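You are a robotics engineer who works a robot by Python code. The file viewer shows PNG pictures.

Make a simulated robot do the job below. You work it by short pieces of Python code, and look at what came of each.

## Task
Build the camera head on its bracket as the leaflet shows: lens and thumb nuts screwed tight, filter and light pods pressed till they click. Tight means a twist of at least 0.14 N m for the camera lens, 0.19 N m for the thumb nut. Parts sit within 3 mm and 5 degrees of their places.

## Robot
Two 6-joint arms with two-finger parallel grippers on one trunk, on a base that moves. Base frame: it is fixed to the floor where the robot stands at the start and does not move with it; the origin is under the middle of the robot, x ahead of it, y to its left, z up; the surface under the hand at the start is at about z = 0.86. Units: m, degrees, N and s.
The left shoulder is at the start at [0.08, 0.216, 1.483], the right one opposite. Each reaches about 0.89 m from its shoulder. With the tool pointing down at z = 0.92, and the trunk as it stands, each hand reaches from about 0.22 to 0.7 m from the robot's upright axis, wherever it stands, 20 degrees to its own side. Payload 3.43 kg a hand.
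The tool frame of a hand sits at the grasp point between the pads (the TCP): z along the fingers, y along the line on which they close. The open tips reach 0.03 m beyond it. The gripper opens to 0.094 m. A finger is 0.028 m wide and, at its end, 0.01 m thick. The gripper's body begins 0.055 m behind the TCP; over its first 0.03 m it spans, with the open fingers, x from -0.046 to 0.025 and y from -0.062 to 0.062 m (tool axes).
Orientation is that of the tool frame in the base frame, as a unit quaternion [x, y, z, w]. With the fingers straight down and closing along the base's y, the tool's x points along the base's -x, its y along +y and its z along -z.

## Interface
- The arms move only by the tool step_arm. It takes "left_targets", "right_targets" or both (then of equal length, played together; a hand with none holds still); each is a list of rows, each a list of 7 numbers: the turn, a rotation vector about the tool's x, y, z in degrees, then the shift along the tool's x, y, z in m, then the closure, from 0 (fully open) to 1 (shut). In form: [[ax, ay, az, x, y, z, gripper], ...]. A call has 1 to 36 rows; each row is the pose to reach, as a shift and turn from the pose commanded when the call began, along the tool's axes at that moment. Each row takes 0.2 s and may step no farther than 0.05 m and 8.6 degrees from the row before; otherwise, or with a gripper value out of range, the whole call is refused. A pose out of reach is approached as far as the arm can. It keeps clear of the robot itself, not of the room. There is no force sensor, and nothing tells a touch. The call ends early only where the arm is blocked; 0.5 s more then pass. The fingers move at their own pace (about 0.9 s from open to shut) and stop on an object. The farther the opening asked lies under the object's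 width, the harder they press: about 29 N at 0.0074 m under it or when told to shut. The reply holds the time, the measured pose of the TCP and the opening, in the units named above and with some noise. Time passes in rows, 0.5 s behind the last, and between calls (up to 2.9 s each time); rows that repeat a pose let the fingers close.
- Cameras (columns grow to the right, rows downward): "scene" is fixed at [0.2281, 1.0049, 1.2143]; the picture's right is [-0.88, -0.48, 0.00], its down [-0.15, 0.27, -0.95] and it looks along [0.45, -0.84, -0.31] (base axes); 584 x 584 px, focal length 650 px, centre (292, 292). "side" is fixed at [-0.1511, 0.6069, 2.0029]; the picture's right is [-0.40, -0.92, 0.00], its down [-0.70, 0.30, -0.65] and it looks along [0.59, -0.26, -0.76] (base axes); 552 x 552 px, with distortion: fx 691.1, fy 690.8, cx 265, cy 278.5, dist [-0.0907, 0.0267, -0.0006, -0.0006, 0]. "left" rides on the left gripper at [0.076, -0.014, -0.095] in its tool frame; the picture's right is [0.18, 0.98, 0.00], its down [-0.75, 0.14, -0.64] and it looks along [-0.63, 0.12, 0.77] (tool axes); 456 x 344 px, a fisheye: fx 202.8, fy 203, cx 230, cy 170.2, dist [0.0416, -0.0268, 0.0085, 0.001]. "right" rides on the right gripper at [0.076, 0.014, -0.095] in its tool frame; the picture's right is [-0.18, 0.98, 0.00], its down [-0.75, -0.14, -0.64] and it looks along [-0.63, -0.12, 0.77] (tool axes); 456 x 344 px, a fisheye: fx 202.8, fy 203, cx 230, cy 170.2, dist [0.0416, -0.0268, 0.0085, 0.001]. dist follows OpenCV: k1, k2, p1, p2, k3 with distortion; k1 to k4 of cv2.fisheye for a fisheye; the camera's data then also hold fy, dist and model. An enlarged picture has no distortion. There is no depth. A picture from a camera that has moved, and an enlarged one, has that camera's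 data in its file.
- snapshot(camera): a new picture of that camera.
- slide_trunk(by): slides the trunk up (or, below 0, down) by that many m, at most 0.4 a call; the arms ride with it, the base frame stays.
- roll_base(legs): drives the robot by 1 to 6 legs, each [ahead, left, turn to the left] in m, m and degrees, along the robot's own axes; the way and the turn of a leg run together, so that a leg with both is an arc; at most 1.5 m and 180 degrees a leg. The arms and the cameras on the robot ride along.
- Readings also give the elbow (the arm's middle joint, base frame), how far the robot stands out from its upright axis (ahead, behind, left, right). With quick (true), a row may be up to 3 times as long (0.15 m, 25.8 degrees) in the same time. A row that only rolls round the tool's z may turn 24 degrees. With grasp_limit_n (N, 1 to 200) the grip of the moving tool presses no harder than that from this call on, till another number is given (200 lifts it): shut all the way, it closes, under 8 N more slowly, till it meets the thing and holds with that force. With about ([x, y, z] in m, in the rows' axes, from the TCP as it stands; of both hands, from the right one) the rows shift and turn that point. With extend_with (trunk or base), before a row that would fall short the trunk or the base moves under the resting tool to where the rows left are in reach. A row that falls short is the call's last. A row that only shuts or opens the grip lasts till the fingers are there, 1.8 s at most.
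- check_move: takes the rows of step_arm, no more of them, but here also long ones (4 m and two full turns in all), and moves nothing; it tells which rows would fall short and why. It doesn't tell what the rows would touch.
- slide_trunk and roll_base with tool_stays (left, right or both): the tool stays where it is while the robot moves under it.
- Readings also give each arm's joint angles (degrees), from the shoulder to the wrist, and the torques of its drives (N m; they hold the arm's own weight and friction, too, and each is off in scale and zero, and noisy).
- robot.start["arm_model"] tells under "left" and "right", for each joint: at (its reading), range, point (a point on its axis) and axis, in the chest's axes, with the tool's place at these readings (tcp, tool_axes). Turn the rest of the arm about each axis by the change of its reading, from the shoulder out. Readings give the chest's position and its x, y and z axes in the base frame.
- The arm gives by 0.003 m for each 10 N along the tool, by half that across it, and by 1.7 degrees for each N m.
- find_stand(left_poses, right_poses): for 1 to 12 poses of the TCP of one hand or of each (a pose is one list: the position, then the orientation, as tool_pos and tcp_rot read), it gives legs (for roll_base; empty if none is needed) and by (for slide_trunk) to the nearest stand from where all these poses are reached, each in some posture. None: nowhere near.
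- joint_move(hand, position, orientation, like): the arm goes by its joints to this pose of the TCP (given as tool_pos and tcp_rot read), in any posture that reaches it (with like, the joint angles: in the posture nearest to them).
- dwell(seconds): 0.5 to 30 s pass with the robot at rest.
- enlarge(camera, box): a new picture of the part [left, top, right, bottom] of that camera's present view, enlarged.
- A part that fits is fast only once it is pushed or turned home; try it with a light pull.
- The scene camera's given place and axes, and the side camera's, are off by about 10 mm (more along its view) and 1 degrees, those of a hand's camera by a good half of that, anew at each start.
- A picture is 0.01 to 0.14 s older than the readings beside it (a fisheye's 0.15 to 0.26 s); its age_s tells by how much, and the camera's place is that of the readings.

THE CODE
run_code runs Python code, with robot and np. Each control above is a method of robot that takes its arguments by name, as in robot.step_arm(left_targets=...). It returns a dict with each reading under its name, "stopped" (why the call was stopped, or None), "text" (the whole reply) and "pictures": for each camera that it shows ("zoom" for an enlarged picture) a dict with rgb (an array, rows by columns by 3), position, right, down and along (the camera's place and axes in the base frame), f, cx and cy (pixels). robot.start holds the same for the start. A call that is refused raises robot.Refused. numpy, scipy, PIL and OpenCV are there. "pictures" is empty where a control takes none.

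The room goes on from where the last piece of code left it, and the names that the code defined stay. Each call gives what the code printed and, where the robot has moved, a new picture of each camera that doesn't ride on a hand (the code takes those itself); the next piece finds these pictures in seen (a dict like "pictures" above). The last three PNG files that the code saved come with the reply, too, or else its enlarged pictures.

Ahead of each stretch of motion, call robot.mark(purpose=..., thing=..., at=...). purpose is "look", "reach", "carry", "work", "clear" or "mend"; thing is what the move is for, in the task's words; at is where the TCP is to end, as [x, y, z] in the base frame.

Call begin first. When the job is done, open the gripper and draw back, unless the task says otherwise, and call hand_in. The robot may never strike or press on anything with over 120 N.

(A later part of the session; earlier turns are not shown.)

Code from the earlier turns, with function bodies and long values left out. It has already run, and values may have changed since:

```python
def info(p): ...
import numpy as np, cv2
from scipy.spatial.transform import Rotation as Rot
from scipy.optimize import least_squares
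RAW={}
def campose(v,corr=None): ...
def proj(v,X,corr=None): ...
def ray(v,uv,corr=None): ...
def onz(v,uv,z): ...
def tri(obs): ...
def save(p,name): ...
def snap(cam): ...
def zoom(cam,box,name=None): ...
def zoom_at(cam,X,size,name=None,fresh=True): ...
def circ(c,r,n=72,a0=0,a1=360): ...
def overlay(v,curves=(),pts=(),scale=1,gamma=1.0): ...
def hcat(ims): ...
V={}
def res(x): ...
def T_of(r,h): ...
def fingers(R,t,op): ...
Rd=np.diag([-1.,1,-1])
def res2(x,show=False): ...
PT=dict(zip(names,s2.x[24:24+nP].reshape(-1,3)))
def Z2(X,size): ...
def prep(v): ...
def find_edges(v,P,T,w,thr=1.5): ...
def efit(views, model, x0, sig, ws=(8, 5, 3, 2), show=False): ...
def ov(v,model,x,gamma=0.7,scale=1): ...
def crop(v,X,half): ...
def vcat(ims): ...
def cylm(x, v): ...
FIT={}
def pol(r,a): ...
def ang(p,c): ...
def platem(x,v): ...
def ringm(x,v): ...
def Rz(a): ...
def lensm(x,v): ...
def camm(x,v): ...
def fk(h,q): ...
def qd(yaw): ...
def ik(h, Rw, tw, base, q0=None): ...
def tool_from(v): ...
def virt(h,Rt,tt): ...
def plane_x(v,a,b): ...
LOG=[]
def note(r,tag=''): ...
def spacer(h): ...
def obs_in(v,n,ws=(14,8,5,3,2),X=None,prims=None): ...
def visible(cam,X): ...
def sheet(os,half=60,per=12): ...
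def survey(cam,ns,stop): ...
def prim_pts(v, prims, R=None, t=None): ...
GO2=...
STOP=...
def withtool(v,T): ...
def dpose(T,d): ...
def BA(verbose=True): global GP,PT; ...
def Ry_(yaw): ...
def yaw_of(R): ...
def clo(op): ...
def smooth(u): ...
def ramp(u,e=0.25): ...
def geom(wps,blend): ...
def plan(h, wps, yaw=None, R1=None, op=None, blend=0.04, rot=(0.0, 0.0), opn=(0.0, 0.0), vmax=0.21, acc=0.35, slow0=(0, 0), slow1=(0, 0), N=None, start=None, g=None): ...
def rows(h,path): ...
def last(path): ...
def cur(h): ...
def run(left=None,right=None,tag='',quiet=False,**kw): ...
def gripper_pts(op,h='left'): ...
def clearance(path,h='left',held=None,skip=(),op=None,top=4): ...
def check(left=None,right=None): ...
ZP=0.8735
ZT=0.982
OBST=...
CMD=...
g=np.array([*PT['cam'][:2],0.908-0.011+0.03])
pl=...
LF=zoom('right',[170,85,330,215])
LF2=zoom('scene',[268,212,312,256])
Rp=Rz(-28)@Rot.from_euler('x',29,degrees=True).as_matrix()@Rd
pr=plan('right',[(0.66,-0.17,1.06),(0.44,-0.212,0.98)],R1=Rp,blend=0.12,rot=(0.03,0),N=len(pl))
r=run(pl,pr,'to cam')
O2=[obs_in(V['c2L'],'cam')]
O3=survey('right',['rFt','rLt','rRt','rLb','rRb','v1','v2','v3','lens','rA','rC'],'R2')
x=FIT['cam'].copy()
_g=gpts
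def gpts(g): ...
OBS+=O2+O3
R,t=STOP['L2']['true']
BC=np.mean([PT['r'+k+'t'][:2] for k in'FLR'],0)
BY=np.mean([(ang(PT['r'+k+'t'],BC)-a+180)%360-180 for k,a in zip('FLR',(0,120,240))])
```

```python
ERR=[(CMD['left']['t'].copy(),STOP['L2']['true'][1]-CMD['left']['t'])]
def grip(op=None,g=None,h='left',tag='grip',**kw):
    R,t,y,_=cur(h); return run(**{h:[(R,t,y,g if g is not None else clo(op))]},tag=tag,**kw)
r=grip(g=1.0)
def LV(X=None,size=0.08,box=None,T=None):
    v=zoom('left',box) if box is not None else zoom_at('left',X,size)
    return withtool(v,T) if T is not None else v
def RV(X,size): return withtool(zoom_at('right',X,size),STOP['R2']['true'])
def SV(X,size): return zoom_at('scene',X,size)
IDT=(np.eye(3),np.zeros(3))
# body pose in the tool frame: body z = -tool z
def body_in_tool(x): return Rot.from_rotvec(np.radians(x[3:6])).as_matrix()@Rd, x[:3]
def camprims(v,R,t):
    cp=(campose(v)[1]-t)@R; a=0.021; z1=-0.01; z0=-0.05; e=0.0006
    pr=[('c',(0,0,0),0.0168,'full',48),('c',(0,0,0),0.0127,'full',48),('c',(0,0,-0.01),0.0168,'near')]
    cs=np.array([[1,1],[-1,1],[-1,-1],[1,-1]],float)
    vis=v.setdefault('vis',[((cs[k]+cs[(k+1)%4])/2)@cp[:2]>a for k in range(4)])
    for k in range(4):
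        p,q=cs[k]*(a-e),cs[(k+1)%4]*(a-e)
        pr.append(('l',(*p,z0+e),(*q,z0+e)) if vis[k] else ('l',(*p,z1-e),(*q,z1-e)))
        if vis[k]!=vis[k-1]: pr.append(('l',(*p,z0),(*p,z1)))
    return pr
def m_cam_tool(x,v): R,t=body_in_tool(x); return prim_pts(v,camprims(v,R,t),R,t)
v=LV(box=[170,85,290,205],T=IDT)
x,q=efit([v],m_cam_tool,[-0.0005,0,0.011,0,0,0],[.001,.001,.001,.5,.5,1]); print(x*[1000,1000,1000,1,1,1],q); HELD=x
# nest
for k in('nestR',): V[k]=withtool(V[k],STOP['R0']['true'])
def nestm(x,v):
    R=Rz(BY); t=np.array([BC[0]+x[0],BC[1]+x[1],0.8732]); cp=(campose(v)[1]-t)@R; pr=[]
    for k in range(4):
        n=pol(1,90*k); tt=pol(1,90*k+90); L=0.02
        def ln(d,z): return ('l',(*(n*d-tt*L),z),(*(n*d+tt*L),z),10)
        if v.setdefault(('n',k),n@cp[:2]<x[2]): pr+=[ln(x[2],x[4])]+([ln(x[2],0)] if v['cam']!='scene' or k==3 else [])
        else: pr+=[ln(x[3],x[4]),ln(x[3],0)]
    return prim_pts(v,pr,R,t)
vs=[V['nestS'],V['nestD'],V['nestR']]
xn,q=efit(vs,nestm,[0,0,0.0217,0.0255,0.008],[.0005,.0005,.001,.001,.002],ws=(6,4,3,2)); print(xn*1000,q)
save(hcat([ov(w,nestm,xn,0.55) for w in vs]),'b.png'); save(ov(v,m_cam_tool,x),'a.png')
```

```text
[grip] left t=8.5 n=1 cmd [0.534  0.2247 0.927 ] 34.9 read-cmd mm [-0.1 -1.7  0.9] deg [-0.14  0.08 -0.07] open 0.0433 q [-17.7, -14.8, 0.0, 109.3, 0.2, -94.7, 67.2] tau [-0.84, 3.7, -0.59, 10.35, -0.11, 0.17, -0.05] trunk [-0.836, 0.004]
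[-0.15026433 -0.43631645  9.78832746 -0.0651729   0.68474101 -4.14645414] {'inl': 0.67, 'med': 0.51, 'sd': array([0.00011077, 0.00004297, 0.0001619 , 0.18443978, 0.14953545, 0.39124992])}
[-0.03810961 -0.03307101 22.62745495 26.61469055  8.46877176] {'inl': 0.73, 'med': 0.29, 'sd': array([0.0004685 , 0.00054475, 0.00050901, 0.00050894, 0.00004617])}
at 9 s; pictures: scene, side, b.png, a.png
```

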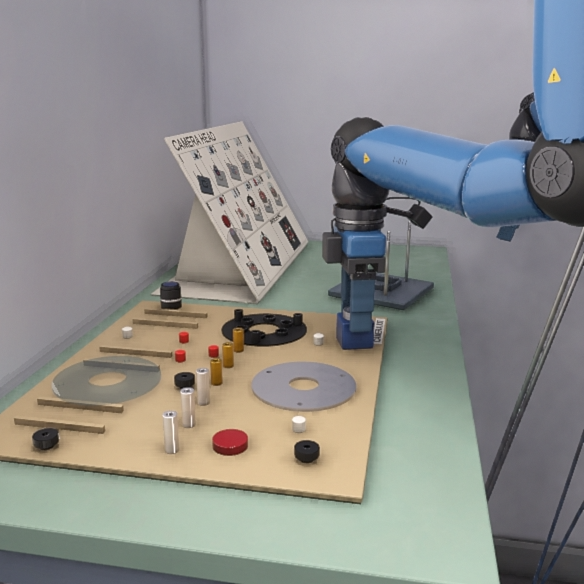

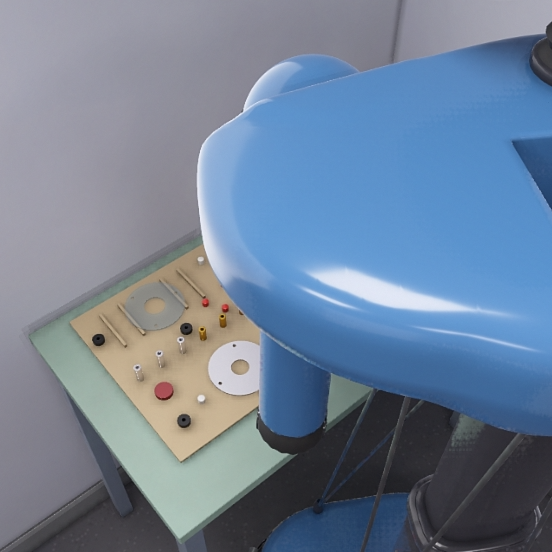

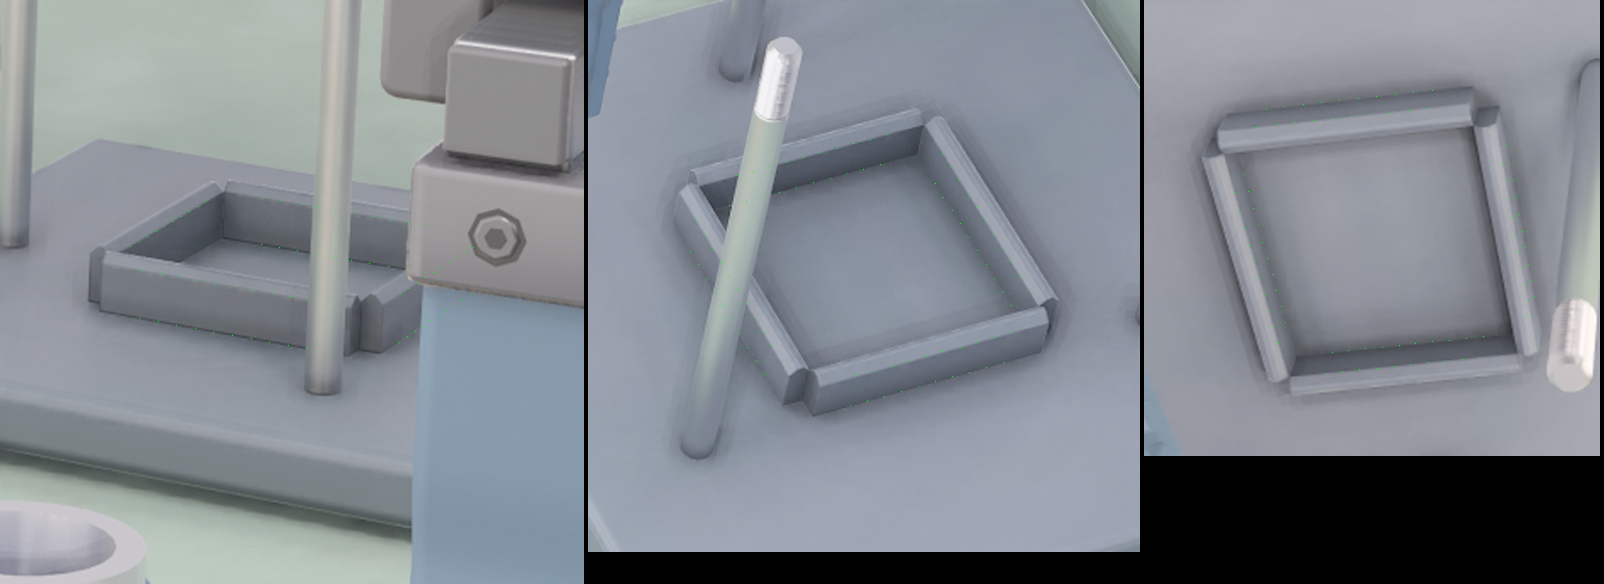

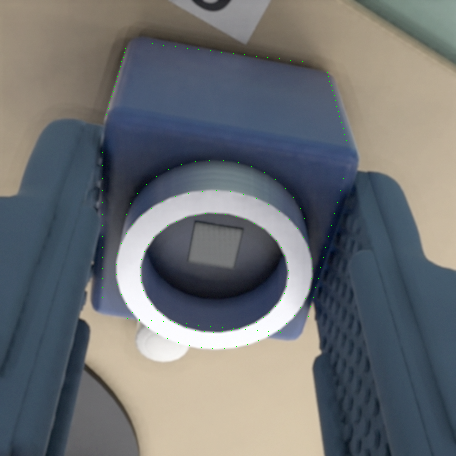

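```python
def camprims(v,R,t,a=0.022,e=0.0008):
    cp=(campose(v)[1]-t)@R; z1=-0.01; z0=-0.05
    pr=[('c',(0,0,0),0.0169,'full',48),('c',(0,0,0),0.0127,'full',48),('c',(0,0,-0.01),0.0169,'near')]
    cs=np.array([[1,1],[-1,1],[-1,-1],[1,-1]],float)
    vis=v.setdefault('vis',[((cs[k]+cs[(k+1)%4])/2)@cp[:2]>a for k in range(4)])
    for k in range(4):
        p,q=cs[k]*(a-e),cs[(k+1)%4]*(a-e)
        pr.append(('l',(*p,z0+e),(*q,z0+e)) if vis[k] else ('l',(*p,z1-e),(*q,z1-e)))
        if vis[k]!=vis[k-1]: pr.append(('l',(*p,z0),(*p,z1)))
    return pr
def m_cam_tool(x,v): R,t=body_in_tool(x); return prim_pts(v,camprims(v,R,t,e=x[6]),R,t)
x,q=efit([v],m_cam_tool,[-0.0005,0,0.011,0,0,0,0.0008],[.001,.001,.001,.5,.5,1,.0005]); print(x*[1000,1000,1000,1,1,1,1000],q); HELD=x
save(ov(v,m_cam_tool,x,scale=2),'a.png')
def rm(*ns):
    for n in ns: OBST.pop(n,None)
rm('cam','cambody')
held=np.array([(a,b,z) for a in np.linspace(-.022,.022,9) for b in np.linspace(-.022,.022,9) for z in(0.021,0.04,0.061)])
t0=CMD['left']['t']; e=ERR[-1][1]
tg=np.array([*BC,0.8732+0.010+0.003+0.061])-e
pl=plan('left',[t0+[0,0,0.085],(0.562,0.085,1.049),(tg[0],tg[1]+0.0,1.052),tg],yaw=BY,blend=[(0.06,0.05),(0.04,0.03),(0.018,0.018)],rot=(0.03,0.14),slow1=(0.015,0.06))
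print(len(pl),clearance(pl,held=held,op=0.044,top=6),check(pl))
print([ik('left',p[0],p[1],(0.182,0.176,-14.67,1.506))[0][5].round(1) for p in pl])
```

```text
[-0.92836451 -0.30435905 10.90089537  0.41504247 -0.34090431 -0.08093148  0.55069479] {'inl': 0.84, 'med': 0.29, 'sd': array([0.00010114, 0.00003525, 0.00015789, 0.17209219, 0.11016234, 0.27109232, 0.00006064])}
16 [('held:rodL', np.float64(7.1), 8), ('hand:rodL', np.float64(10.4), 13), ('hand:rodR', np.float64(11.2), 13), ('hand:rodF', np.float64(19.4), 15), ('held:w2', np.float64(20.5), 0), ('held:rodR', np.float64(21.1), 11)] every row is in reach
[np.float64(-95.5), np.float64(-99.2), np.float64(-105.2), np.float64(-110.2), np.float64(-112.9), np.float64(-114.5), np.float64(-115.4), np.float64(-115.1), np.float64(-113.4), np.float64(-111.7), np.float64(-109.3), np.float64(-105.3), np.float64(-99.7), np.float64(-95.7), np.float64(-93.4), np.float64(-92.0)]
at 9 s; pictures: scene, side, a.png
```

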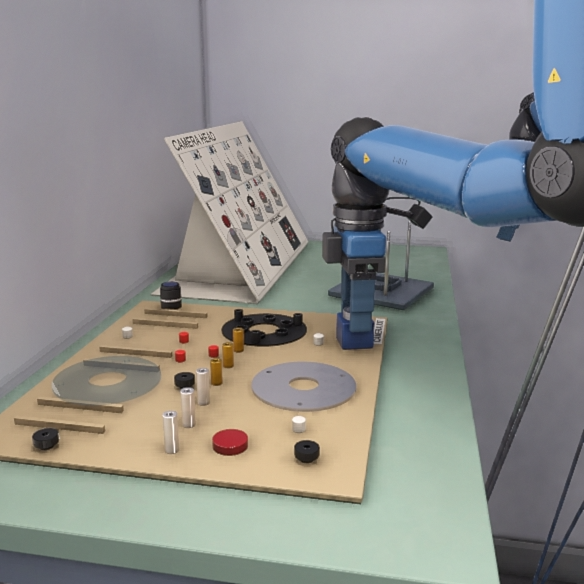

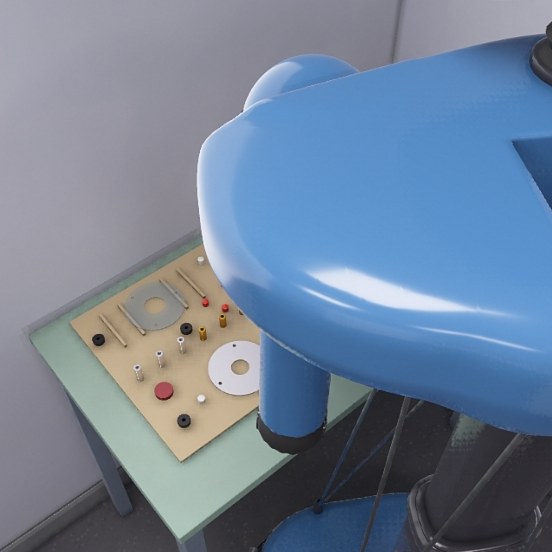

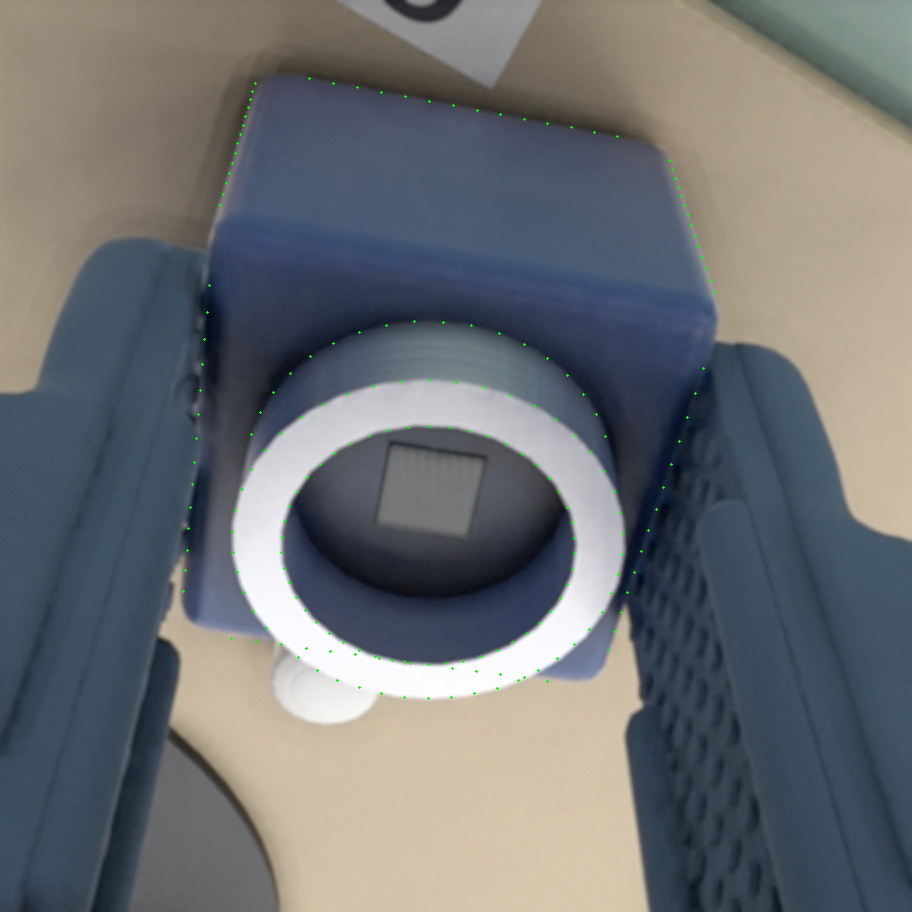

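```python
BASE=(0.182,0.176,-14.67,1.506)
def j6(path): 
    q=LOG[-1][1]['left_joint angles']; o=[]
    for p in path: q=ik('left',p[0],p[1],BASE,q)[0]; o.append(q)
    o=np.array(o); return 'j4 min %.0f j6 min %.1f j7 %.0f..%.0f'%(o[:,3].min(),o[:,5].min(),o[:,6].min(),o[:,6].max())
tg=np.array([*BC,0.8732+0.010+0.003+0.061])-e-Ry_(BY)@[-0.0008,-0.0002,0]
pl=plan('left',[t0+[0,0,0.07],(0.615,0.075,1.046),(tg[0],tg[1],1.05),tg],yaw=BY,blend=[(0.05,0.06),(0.06,0.04),(0.025,0.025)],rot=(0.03,0.14),slow1=(0.015,0.06))
print(len(pl),clearance(pl,held=held,op=0.044,top=6),j6(pl))
robot.mark(purpose='carry',thing='camera body',at=(tg-[0,0,0.013]).tolist())
r=run(pl,tag='cam hover')
X=np.array([*BC,0.9])
vS=SV(X,0.14); vR=RV(X,0.14); vL=LV(box=[150,50,310,210])
save(hcat([vS,vR,vL]),'a.png')
```

```text
15 [('held:rodL', np.float64(6.9), 9), ('hand:rodL', np.float64(9.6), 12), ('hand:rodR', np.float64(10.6), 12), ('hand:rodF', np.float64(19.6), 14), ('held:w2', np.float64(20.5), 0), ('held:rodR', np.float64(21.2), 11)] j4 min 72 j6 min -113.2 j7 45..67
[cam hover] left t=12.0 n=15 cmd [ 0.5836 -0.0262  0.9461] -4.3 read-cmd mm [ 0.5 -1.5 -0.3] deg [-0.01 -0.23 -0.04] open 0.0433 q [-40.8, 19.7, 0.0, 72.6, -0.2, -92.1, 51.2] tau [-0.49, 14.06, -0.69, 10.36, -0.07, 0.25, -0.11] trunk [-0.836, 0.004]
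at 12 s; pictures: scene, side, a.png
```

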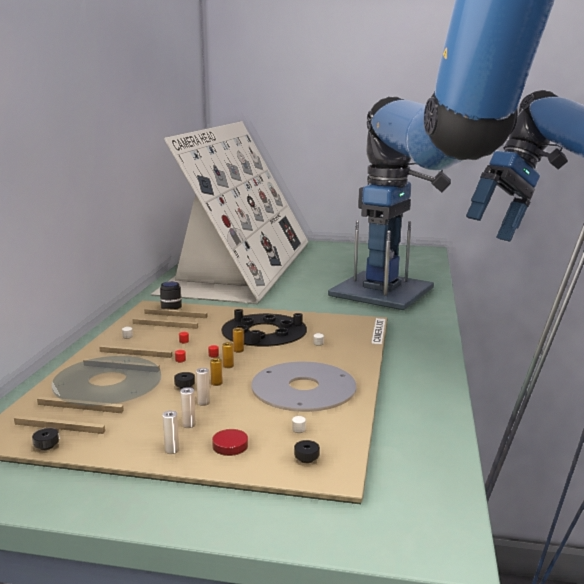

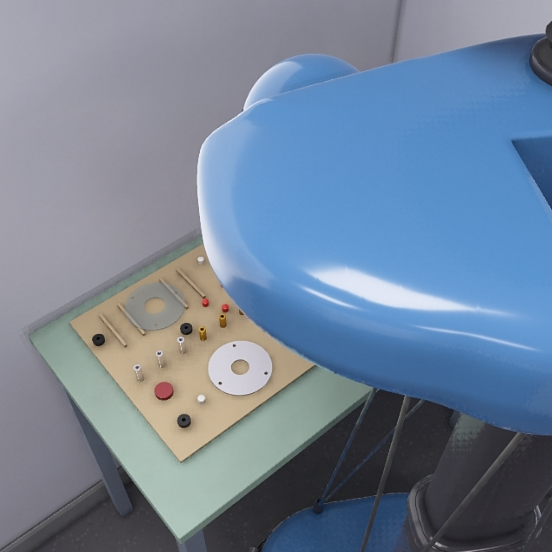

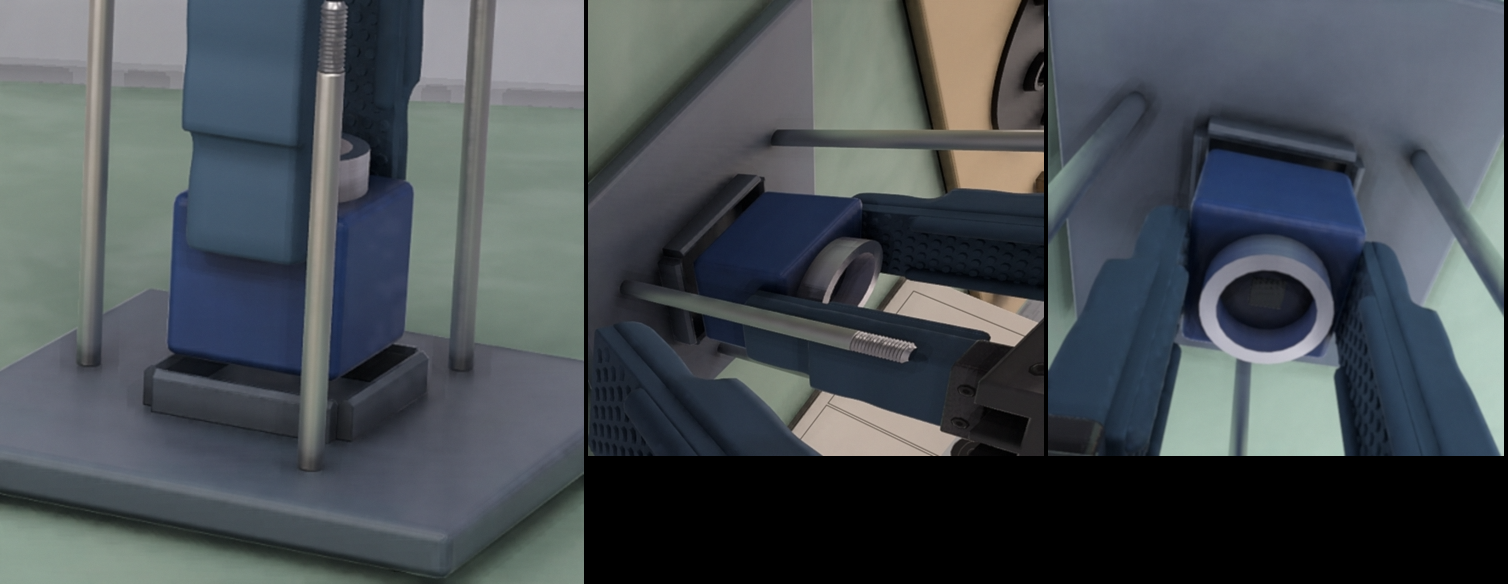

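```python
lib4=r'''
def efit(views,model,x0,sig,ws=(8,5,3,2),vis=None):
    x0=np.array(x0,float); sig=np.array(sig,float); y=np.zeros(len(x0))
    for w in ws:
        E=[]
        for v in views:
            P,T=model(x0+y*sig,v); e=list(find_edges(v,P,T,w*v.get('wscale',1)))
            if vis is not None: v['_vis']=vis(x0+y*sig,v); e[2]=e[2]*v['_vis']
            E.append(e)
        def f(y):
            x=x0+y*sig
            return np.concatenate([((proj(v,model(x,v)[0])-e[0])*e[1]).sum(1)*e[2]*v.get('wt',1) for v,e in zip(views,E)])
        fs=max(0.7,w/4)
        for it in range(4):
            r=f(y); J=np.stack([(f(y+1e-3*np.eye(len(y))[k])-r)/1e-3 for k in range(len(y))],1); W=1/(1+(r/fs)**2)*0.5
            H=J.T@(J*W[:,None])+np.eye(len(y)); y=y-np.linalg.solve(H,J.T@(W*r)+y)
    r=f(y); ok=np.concatenate([e[2] for e in E])>0; sd=np.sqrt(np.diag(np.linalg.inv(H)))*sig
    return x0+y*sig,dict(inl=round(float(np.mean(np.abs(r[ok])<1)),2) if ok.any() else 0,med=round(float(np.median(np.abs(r[ok]))),2) if ok.any() else None,sd=sd,n=[int((e[2]>0).sum()) for e in E])
def gboxes(op):
    B=[((-0.046,-0.055,-0.1),(0.026,0.055,-0.056))]
    for s in(1,-1):
        for (z0,z1,a,b,hx) in[(0.006,0.0303,0.0003,0.011,0.0145),(-0.056,0.006,-0.0005,0.017,0.0155)]:
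            y=sorted([s*(op/2+a),s*(op/2+b)]); B.append(((-hx,y[0],z0),(hx,y[1],z1)))
    return np.array(B)
def unhidden(P,cam,solids):
    # solids: ('g',T,op) grippers, ('b',T,lo,hi) boxes, ('c',T,(x,y),r,z0,z1[,rin]) cylinders
    d=cam-P; L=np.linalg.norm(d,axis=1,keepdims=True); s=np.r_[np.arange(0.0012,0.03,0.001),np.arange(0.03,0.2,0.002)]
    Q=P[:,None,:]+d[:,None,:]/L[:,None]*s[None,:,None]; valid=s[None,:]<L-0.03; hid=np.zeros(Q.shape[:2],bool)
    for o in solids:
        q=(Q-o[1][1])@o[1][0]
        if o[0]=='g':
            for lo,hi in gboxes(o[2]): hid|=((q>lo)&(q<hi)).all(-1)
        elif o[0]=='b': hid|=((q>o[2])&(q<o[3])).all(-1)
        else:
            rr=np.hypot(q[...,0]-o[2][0],q[...,1]-o[2][1]); hid|=(rr<o[3])&(q[...,2]>o[4])&(q[...,2]<o[5])&(rr>=(o[6] if len(o)>6 else 0))
    return ~(hid&valid).any(1)
def comp(A,B): return A[0]@B[0],A[0]@B[1]+A[1]
def inv(A): return A[0].T,-A[0].T@A[1]
def dT(d): return Rot.from_rotvec(np.radians(d[3:6])).as_matrix(),np.array(d[:3])
def app(T,P): return P@T[0].T+T[1]
def brk_T(d=(0,0,0)): return Rz(BY+d[2]),np.array([BC[0]+d[0],BC[1]+d[1],0.0])
def rod_prims(zlow):
    pr=[]
    for a,zl in zip((0,120,240),zlow):
        p=pol(0.052,a)
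        if zl<ZT-0.024: pr.append(('s',p,0.003,zl+0.002,ZT-0.018,max(4,int((ZT-0.018-zl)/0.004))))
        if zl<ZT-0.008: pr.append(('s',p,0.0029,max(zl+0.001,ZT-0.015),ZT-0.003,6))
        if zl<ZT-0.003: pr+=[('c',(*p,ZT),0.0019,'far',16),('k',p,0.003,ZT-0.002,0.002,ZT,3)]
        if zl<=ZP+1e-4: pr.append(('c',(*p,ZP),0.003,'near',16))
    return pr
def measure(views,Tg,held,hprims,hsolids,op,static,ssolids=(),hsig=(.0005,.0005,.0005,1,1,1),tsig=(.0015,.0015,.0015,.25,.25,.2),ws=(8,5,3,2),bsig=(.00005,.00005,.03),out='a.png',gam=0.6,fingers=True):
    # Tg: guess of the true left tool pose; held: pose of the part in the tool; static: prims in bracket axes
    TR=STOP['R2']['true']
    for v in views:
        if v['cam']=='left': v.update({k:a for k,a in withtool(v,Tg).items() if k in('position','right','down','along')})
    def poses(x):
        Tt=(Rot.from_rotvec(np.radians(x[3:6])).as_matrix()@Tg[0],Tg[1]+x[:3])
        H=None if held is None else (Rot.from_rotvec(np.radians(x[9:12])).as_matrix()@held[0],held[1]+x[6:9])
        return Tt,H,brk_T(x[18:21])
    def world(x,v):
        Tt,H,B=poses(x); P=[];T=[]
        if static: a,b=prim_pts(v,static,*B); P.append(a); T.append(b)
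        if H is not None:
            W=comp(Tt,H); a,b=prim_pts(v,hprims(v,*W) if callable(hprims) else hprims,*W); P.append(a); T.append(b)
        return np.vstack(P),np.vstack(T)
    def model(x,v):
        P,T=world(x,v)
        if v['cam']=='left': M=comp(Tg,inv(poses(x)[0])); return app(M,P),T@M[0].T
        if v['cam']=='right':
            c=campose(v)[1]; D=dT(x[12:18]); return (P-c)@D[0].T+c+D[1],T
        return P,T
    def vis(x,v):
        Tt,H,B=poses(x); so=[('g',Tt,op),('g',TR,0.094)]+[('c',B,pol(0.052,a),0.0026,ZP,ZT-0.001) for a in(0,120,240)]+[(s[0],B,*s[1:]) for s in ssolids]
        if H is not None: so+=[(s[0],comp(Tt,H),*s[1:]) for s in hsolids]
        return unhidden(world(x,v)[0],campose(v)[1],so)
    x,q=efit(views,model,np.zeros(21),[*tsig,*hsig,.0003,.0003,.0003,.03,.03,.03,*bsig],ws=ws,vis=vis)
    Tt,H,B=poses(x)
    if out:
        ims=[overlay(v,[model(x,v)[0][v['_vis']]],gamma=gam) for v in views]; save(hcat(ims) if len(ims)<=3 else vcat([hcat(ims[i:i+3]) for i in range(0,len(ims),3)]),out)
    e=Tt[1]-CMD['left']['t']; er=np.degrees(Rot.from_matrix(Tt[0]@CMD['left']['R'].T).as_rotvec())
    print('fit',q['inl'],q['med'],q['n'],'| tool-cmd mm',(e*1000).round(2),'deg',er.round(2),'sd',(q['sd'][:3]*1000).round(2),'| right',(x[12:15]*1000).round(2),'| bracket',(x[18:20]*1000).round(2),x[20].round(2))
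    res=dict(T=Tt,H=H,B=B,e=e,er=er,x=x,q=q)
    if H is not None:
        W=comp(Tt,H); res['W']=W; tl=Rot.from_matrix(W[0]@Rz(-np.degrees(np.arctan2(W[0][1,0],W[0][0,0])))).as_rotvec()
        res['yaw']=np.degrees(np.arctan2(W[0][1,0],W[0][0,0])); print('   held in tool',(H[1]*1000).round(2),'d',x[9:12].round(2),'| world',(W[1]*1000).round(2),'tilt',np.degrees(tl[:2]).round(2),'yaw',round(res['yaw'],2))
    return res
def guess(): return CMD['left']['R'],CMD['left']['t']+err_at(CMD['left']['t'])
def err_at(t):
    w=np.array([1/(np.linalg.norm(np.array(t)-p)+0.02)**3 for p,_ in ERR]); return (np.array([e for _,e in ERR])*w[:,None]).sum(0)/w.sum()
'''
open('lib4.py','w').write(lib4); exec(lib4)
ZP=0.8732; ZT=0.9817; ZB=0.8675
ROD={k:BC+pol(0.052,BY+a) for k,a in zip('FLR',(0,120,240))}
nest=[]
for k in range(4):
    n=pol(1,90*k); tt=pol(1,90*k+90)
    for d,z in((0.0266,0),(0.0266,0.0085)): nest.append(('l',(*(n*d-tt*0.02),ZP+z),(*(n*d+tt*0.02),ZP+z),8))
nests=[('b',(-0.0262,-0.022,ZP),(0.0262,0.022,ZP+0.008)),('b',(-0.022,-0.0262,ZP),(0.022,0.0262,ZP+0.008))]
Hc=(Rd.copy(),np.array([-0.0007,-0.0002,0.011]))
camsol=[('b',(-0.0208,-0.0208,-0.049),(0.0208,0.0208,-0.0105)),('c',(0,0),0.0163,-0.011,-0.0005,0.0131)]
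M=measure([vS,vR,vL],guess(),Hc,lambda v,R,t:camprims(v,R,t,e=0.00055),camsol,0.0433,rod_prims([ZP]*3)+nest,nests)
print('bottom centre - nest',((app(M['W'],np.array([0,0,-0.05]))-[*BC,ZP])*1000).round(2),'yaw',M['yaw']-BY)
```

```text
fit 0.86 0.39 [276, 285, 292] | tool-cmd mm [ 0.36 -1.21 -0.21] deg [0.13 0.04 0.15] sd [0.09 0.11 0.15] | right [0.09 0.23 0.09] | bracket [-0.01 -0.  ] 0.02
   held in tool [-0.79 -0.3  10.66] d [-0.04 -0.38 -1.13] | world [584.74 -27.69 935.27] tilt [ 0.15 -0.34] yaw -3.04
bottom centre - nest [ 0.65 -0.13 12.07] yaw 1.2775022516593268
at 12 s; pictures: a.png
```

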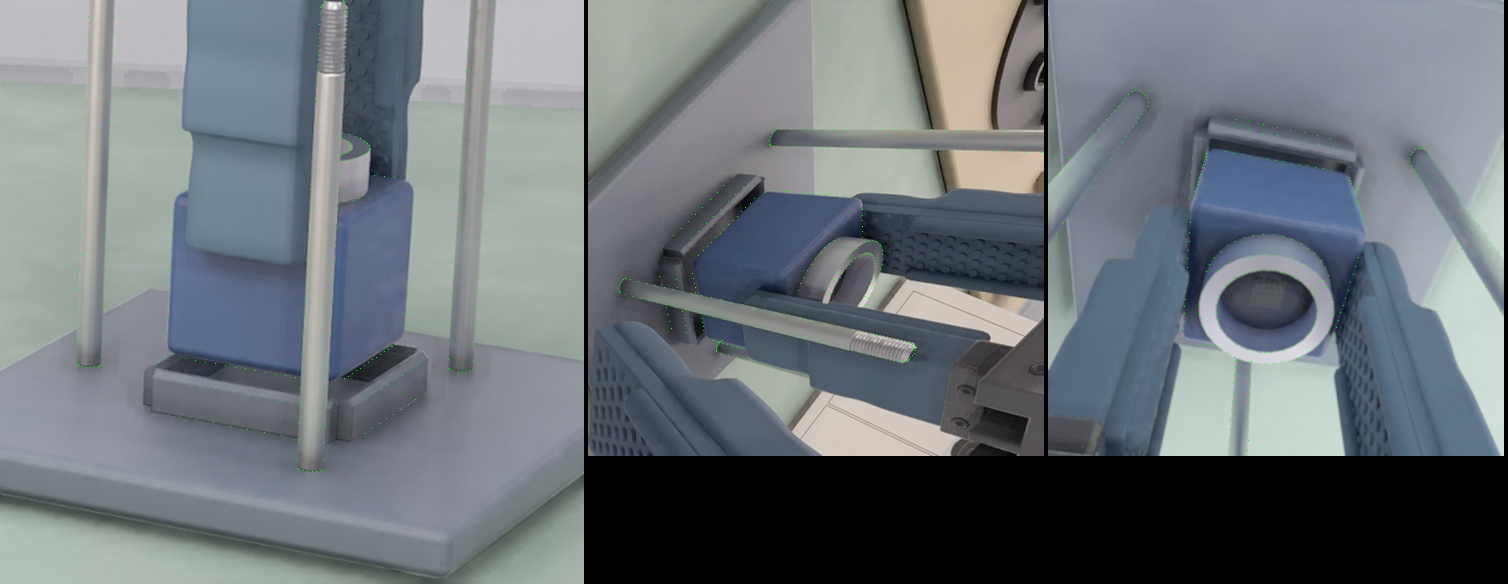

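```python
ERR.append((CMD['left']['t'].copy(),M['e']))
t0=CMD['left']['t'].copy(); d=np.array([-0.00055,0.00015,0])
pl=plan('left',[t0+d+[0,0,-0.002],t0+d+[0,0,-0.0125]],yaw=BY-0.3,blend=0.001,rot=(0,0.009),vmax=0.025)
r=run(pl,tag='cam down')
vS=SV(X,0.14); vR=RV(X,0.14); vL=LV(box=[150,50,310,210])
M=measure([vS,vR,vL],guess(),M['H'],lambda v,R,t:camprims(v,R,t,e=0.00055),camsol,0.0433,rod_prims([ZP]*3)+nest,nests)
print('bottom centre - nest',((app(M['W'],np.array([0,0,-0.05]))-[*BC,ZP])*1000).round(2),'yaw',M['yaw']-BY)
```

```text
[cam down] left t=12.9 n=3 cmd [ 0.5831 -0.026   0.9336] -4.6 read-cmd mm [ 0.9 -2.   0.9] deg [ 0.11 -0.12  0.26] open 0.0433 q [-40.8, 20.0, 0.0, 70.1, -0.2, -90.0, 51.2] tau [-0.02, 14.78, -0.53, 11.38, -0.17, 0.26, -0.08] trunk [-0.836, 0.004]
fit 0.84 0.37 [255, 239, 271] | tool-cmd mm [ 0.84 -0.76  1.07] deg [ 0.11 -0.   -0.04] sd [0.1  0.12 0.16] | right [0.13 0.03 0.65] | bracket [-0.02  0.01] 0.02
   held in tool [-0.74 -0.32 10.57] d [-0.18  0.4  -0.33] | world [584.62 -27.12 924.14] tilt [ 0.34 -0.  ] yaw -3.2
bottom centre - nest [0.24 0.61 0.94] yaw 1.1215261850835425
at 13 s; pictures: scene, side, a.png
```

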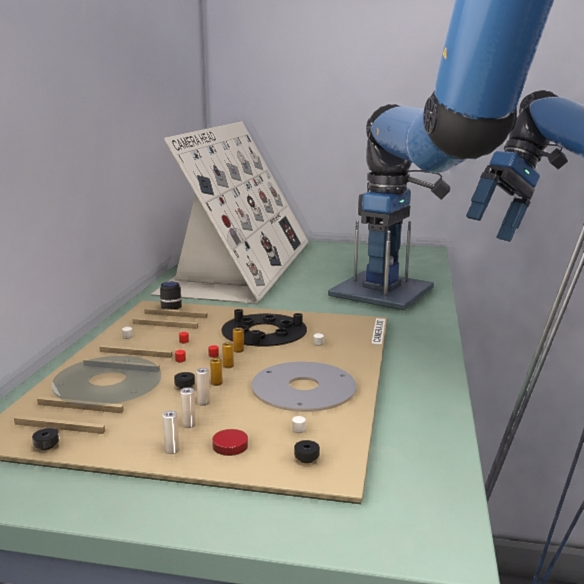

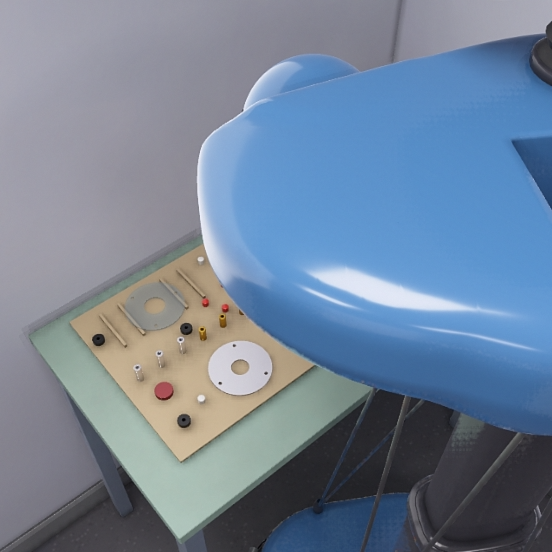

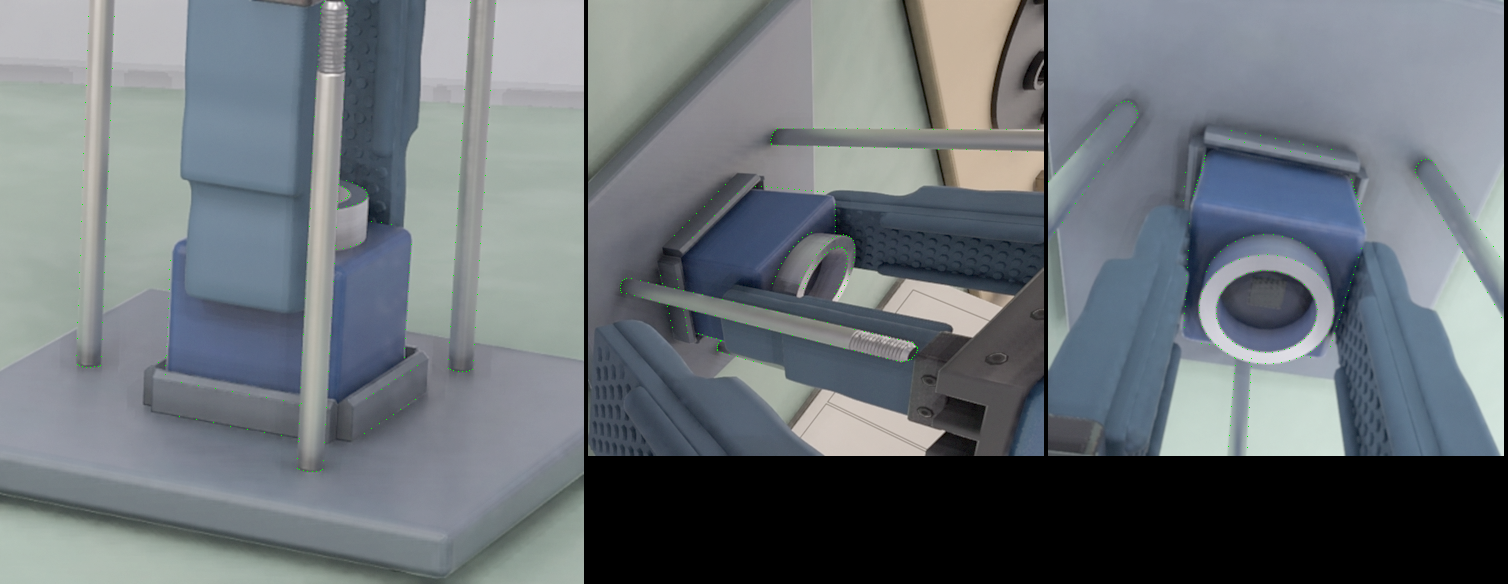

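```python
vS=SV(X,0.14); vR=RV(X,0.14); vL=LV(box=[150,50,310,210]); print(vS['age_s'],vR['age_s'],vL['age_s'])
M=measure([vS,vR,vL],guess(),M['H'],lambda v,R,t:camprims(v,R,t,e=0.00055),camsol,0.0433,rod_prims([ZP]*3)+nest,nests)
print('bottom centre - nest',((app(M['W'],np.array([0,0,-0.05]))-[*BC,ZP])*1000).round(2),'yaw',M['yaw']-BY)
for h in('left','right'):
    R,t=tool_from(snap(h)); print(h,((t-CMD[h]['t'])*1000).round(1))
print(r['text'])
```

```text
0.025 0.177 0.213
fit 0.85 0.37 [253, 243, 273] | tool-cmd mm [ 0.91 -0.79  1.27] deg [ 0.12  0.05 -0.01] sd [0.1  0.12 0.17] | right [0.14 0.04 0.64] | bracket [-0.02  0.01] 0.02
   held in tool [-0.77 -0.31 10.6 ] d [ 0.04  0.15 -0.03] | world [584.72 -27.13 924.31] tilt [0.31 0.21] yaw -3.15
bottom centre - nest [0.15 0.57 1.11] yaw 1.175649032160424
left [-1.  -1.3  1.6]
right [-2.  -1.4 -0.6]
time_s: 12.9
left_tool_pos: [0.584, -0.028, 0.9345]
left_tcp_rot: [0.038, 0.999, 0.001, 0.001]
left_opening: 0.0433
left_joint angles: [-40.8, 20.0, 0.0, 70.1, -0.2, -90.0, 51.2]
left_joint torques: [-0.02, 14.78, -0.53, 11.38, -0.17, 0.26, -0.08]
left_elbow: [0.4031, 0.234, 1.1772]
right_tool_pos: [0.4379, -0.2134, 0.9808]
right_tcp_rot: [0.234, 0.94, 0.242, 0.061]
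right_opening: 0.0939
right_joint angles: [38.1, -7.3, 0.0, 107.4, 28.0, -110.5, -17.2]
right_joint torques: [-1.12, 6.84, -0.12, 7.26, 0.58, -0.28, 0.24]
right_elbow: [0.1979, -0.0421, 1.1398]
left joints allow a turn about the tool's z of: [220.0, -120.0]
trunk travel left (down, up): [-0.836, 0.004]
robot x, y, heading: [0.1802, 0.1748, -14.6]
stands out: [0.495, 0.38, 0.37, 0.471]
chest position: [0.1822, 0.1753, 1.5059]
chest axes: [[0.9674, -0.2532, -0.0003], [0.2532, 0.9674, 0.0002], [0.0003, -0.0002, 1.0]]
at 13 s; pictures: a.png
```

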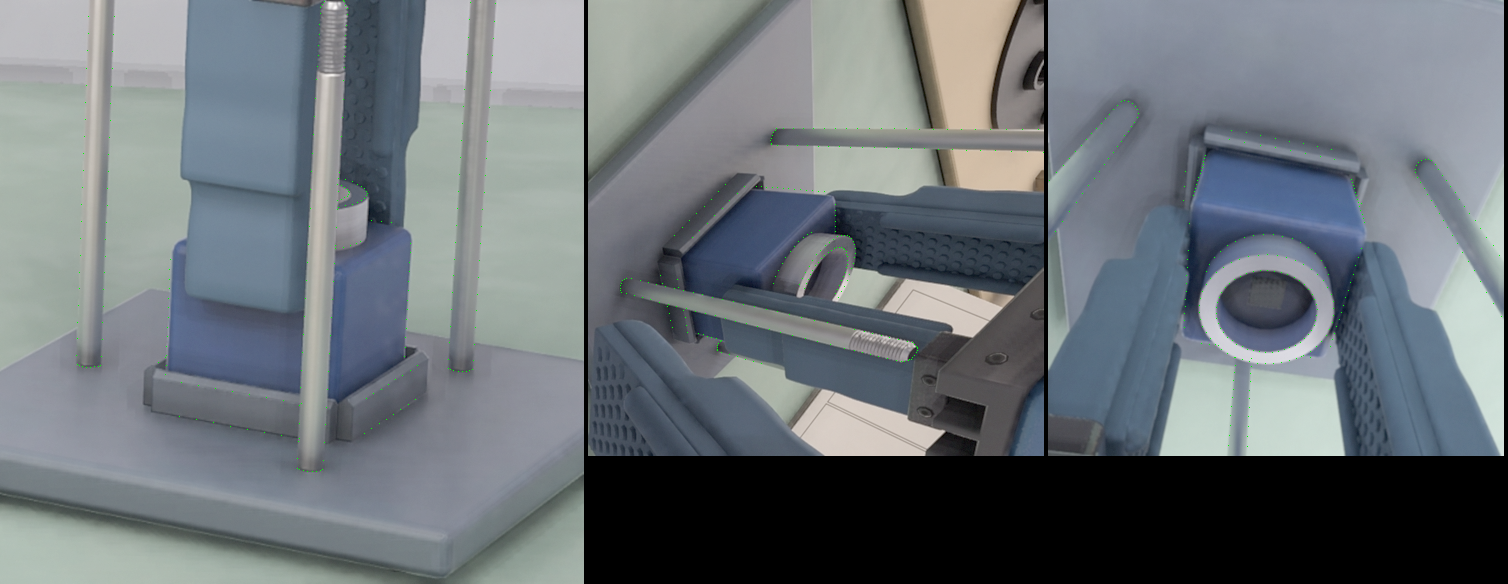

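```python
ERR.append((STOP['L1']['true'][1].copy(),np.array([0,0,0.0005])))
def add_box(name,c,yaw,half,ztop):
    k=0
    for a in(-1,0,1):
        for b in(-1,0,1): OBST[name+str(k)]=(*(np.array(c)+Rz(yaw)[:2,:2]@[a*(half-0.006),b*(half-0.006)]),0.0075,ztop); k+=1
def release_then(op,path): 
    R,t,y,_=cur('left'); return [(R,t,y,clo(op))]+path
def st_open(op): R,t,y,_=cur('left'); return (R,t,y,clo(op))
robot.mark(purpose='clear',thing='camera body',at=CMD['left']['t'].tolist())
r=grip(op=0.054,tag='release')
t0=CMD['left']['t'].copy(); g=np.array([*PT['s3'][:2],0.9072-0.011+0.03]); g=g-err_at(g)
pl=plan('left',[(t0[0],t0[1],1.035),g+[0,0,0.055],g],yaw=-94.3,op=0.028,blend=[(0.025,0.07),(0.09,0.035)],rot=(0.11,0.04),opn=(0.1,0.1),slow1=(0.015,0.06))
print(len(pl),clearance(pl,top=6),j6(pl))
```

```text
[release] left t=13.7 n=1 cmd [ 0.5831 -0.026   0.9336] -4.6 read-cmd mm [ 0.3 -3.4  1.5] deg [ 0.11 -0.    0.03] open 0.0543 q [-40.8, 20.1, 0.0, 70.0, -0.1, -90.0, 50.8] tau [-0.91, 13.16, -0.52, 10.43, -0.12, 0.1, -0.08] trunk [-0.836, 0.004]
22 [('hand:s3', np.float64(7.1), 20), ('hand:rodR', np.float64(7.5), 0), ('hand:rodL', np.float64(7.7), 0), ('hand:rodF', np.float64(9.9), 0), ('hand:nM', np.float64(15.6), 21), ('hand:b1', np.float64(25.7), 21)] j4 min 72 j6 min -110.5 j7 -112..51
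at 14 s; pictures: scene, side
```

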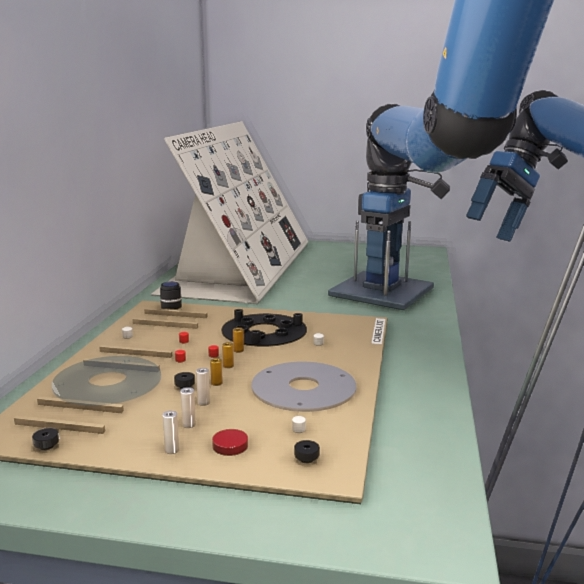

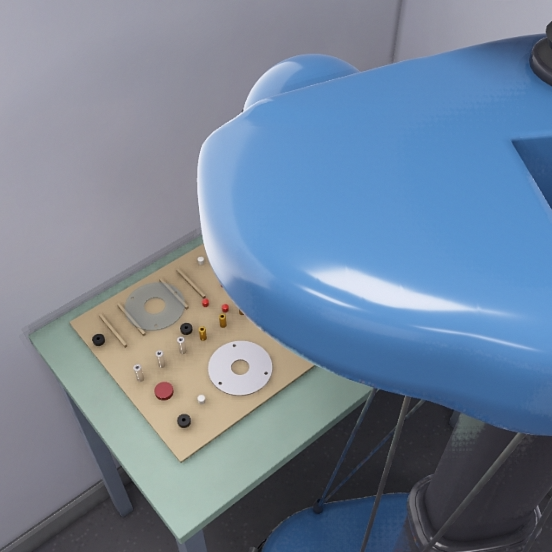

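```python
robot.mark(purpose='reach',thing='silver spacer',at=g.tolist())
r=run(pl,tag='to s3')
def locate(ns,Tg=None,size=0.07,out='b.png'):
    # true pose of the left hand from known parts that its camera sees
    Tg=Tg or guess(); snap('left'); RAW['left']=withtool(RAW['left'],Tg); os_=[]
    for n in ns:
        dist=np.linalg.norm(campose(RAW['left'])[1]-PT[n])
        v=withtool(zoom_at('left',PT[n]-[0,0,0.008],max(size,0.3*dist),fresh=False),Tg); os_.append(obs_in(v,n))
    def f(d):
        T=(Rot.from_rotvec(d[3:]).as_matrix()@Tg[0],Tg[1]+d[:3])
        return np.concatenate([(proj(withtool(o['v'],T),PT[o['n']])-o['uv'])/o['pxm']/0.2 for o in os_]+[d[:3]/0.0012,d[3:]/np.radians(0.15)])
    s=least_squares(f,np.zeros(6),loss='soft_l1',x_scale=0.001); d=s.x; T=(Rot.from_rotvec(d[3:]).as_matrix()@Tg[0],Tg[1]+d[:3])
    e=T[1]-CMD['left']['t']; print('locate: tool-cmd mm',(e*1000).round(2),'deg',np.degrees(Rot.from_matrix(T[0]@CMD['left']['R'].T).as_rotvec()).round(2),'res',[(o['n'],round(float(np.linalg.norm(s.fun[2*i:2*i+2])*0.2),2),o['q']['inl']) for i,o in enumerate(os_)])
    if out: save(sheet(os_,110,7),out)
    return T,e
snap('left'); vS=SV(PT['s3'],0.11); vL=LV(box=[170,70,290,190]); save(hcat([RAW['left'],vL,vS]),'a.png')
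X=np.array([*BC,0.9]); vB=SV(X,0.14); vR=RV(X,0.14)
def m_cam_w(x,v): R=Rz(x[3]); return prim_pts(v,camprims(v,R,x[:3],e=0.00055),R,x[:3])
x,q=efit([vB,vR],m_cam_w,[*BC,ZP+0.05,BY],[.001,.001,.001,1]); print('camera body',((x[:3]-[*BC,ZP+0.05])*1000).round(2),x[3]-BY,q['inl']); CAMW=x
save(hcat([ov(w,m_cam_w,x) for w in(vB,vR)]),'c.png')
```

```text
[to s3] left t=18.7 n=22 cmd [0.6205 0.4627 0.9257] -94.3 read-cmd mm [-0.9 -0.3  0.1] deg [-0.09 -0.24  0.  ] open 0.0285 q [32.4, -5.4, 0.0, 100.5, 0.2, -94.9, -112.1] tau [-1.14, 5.97, -0.84, 10.41, -0.13, 0.16, -0.04] trunk [-0.836, 0.004]
camera body [ 0.1   0.04 -0.07] 1.512797554417951 0.73
at 19 s; pictures: scene, side, a.png, c.png
```

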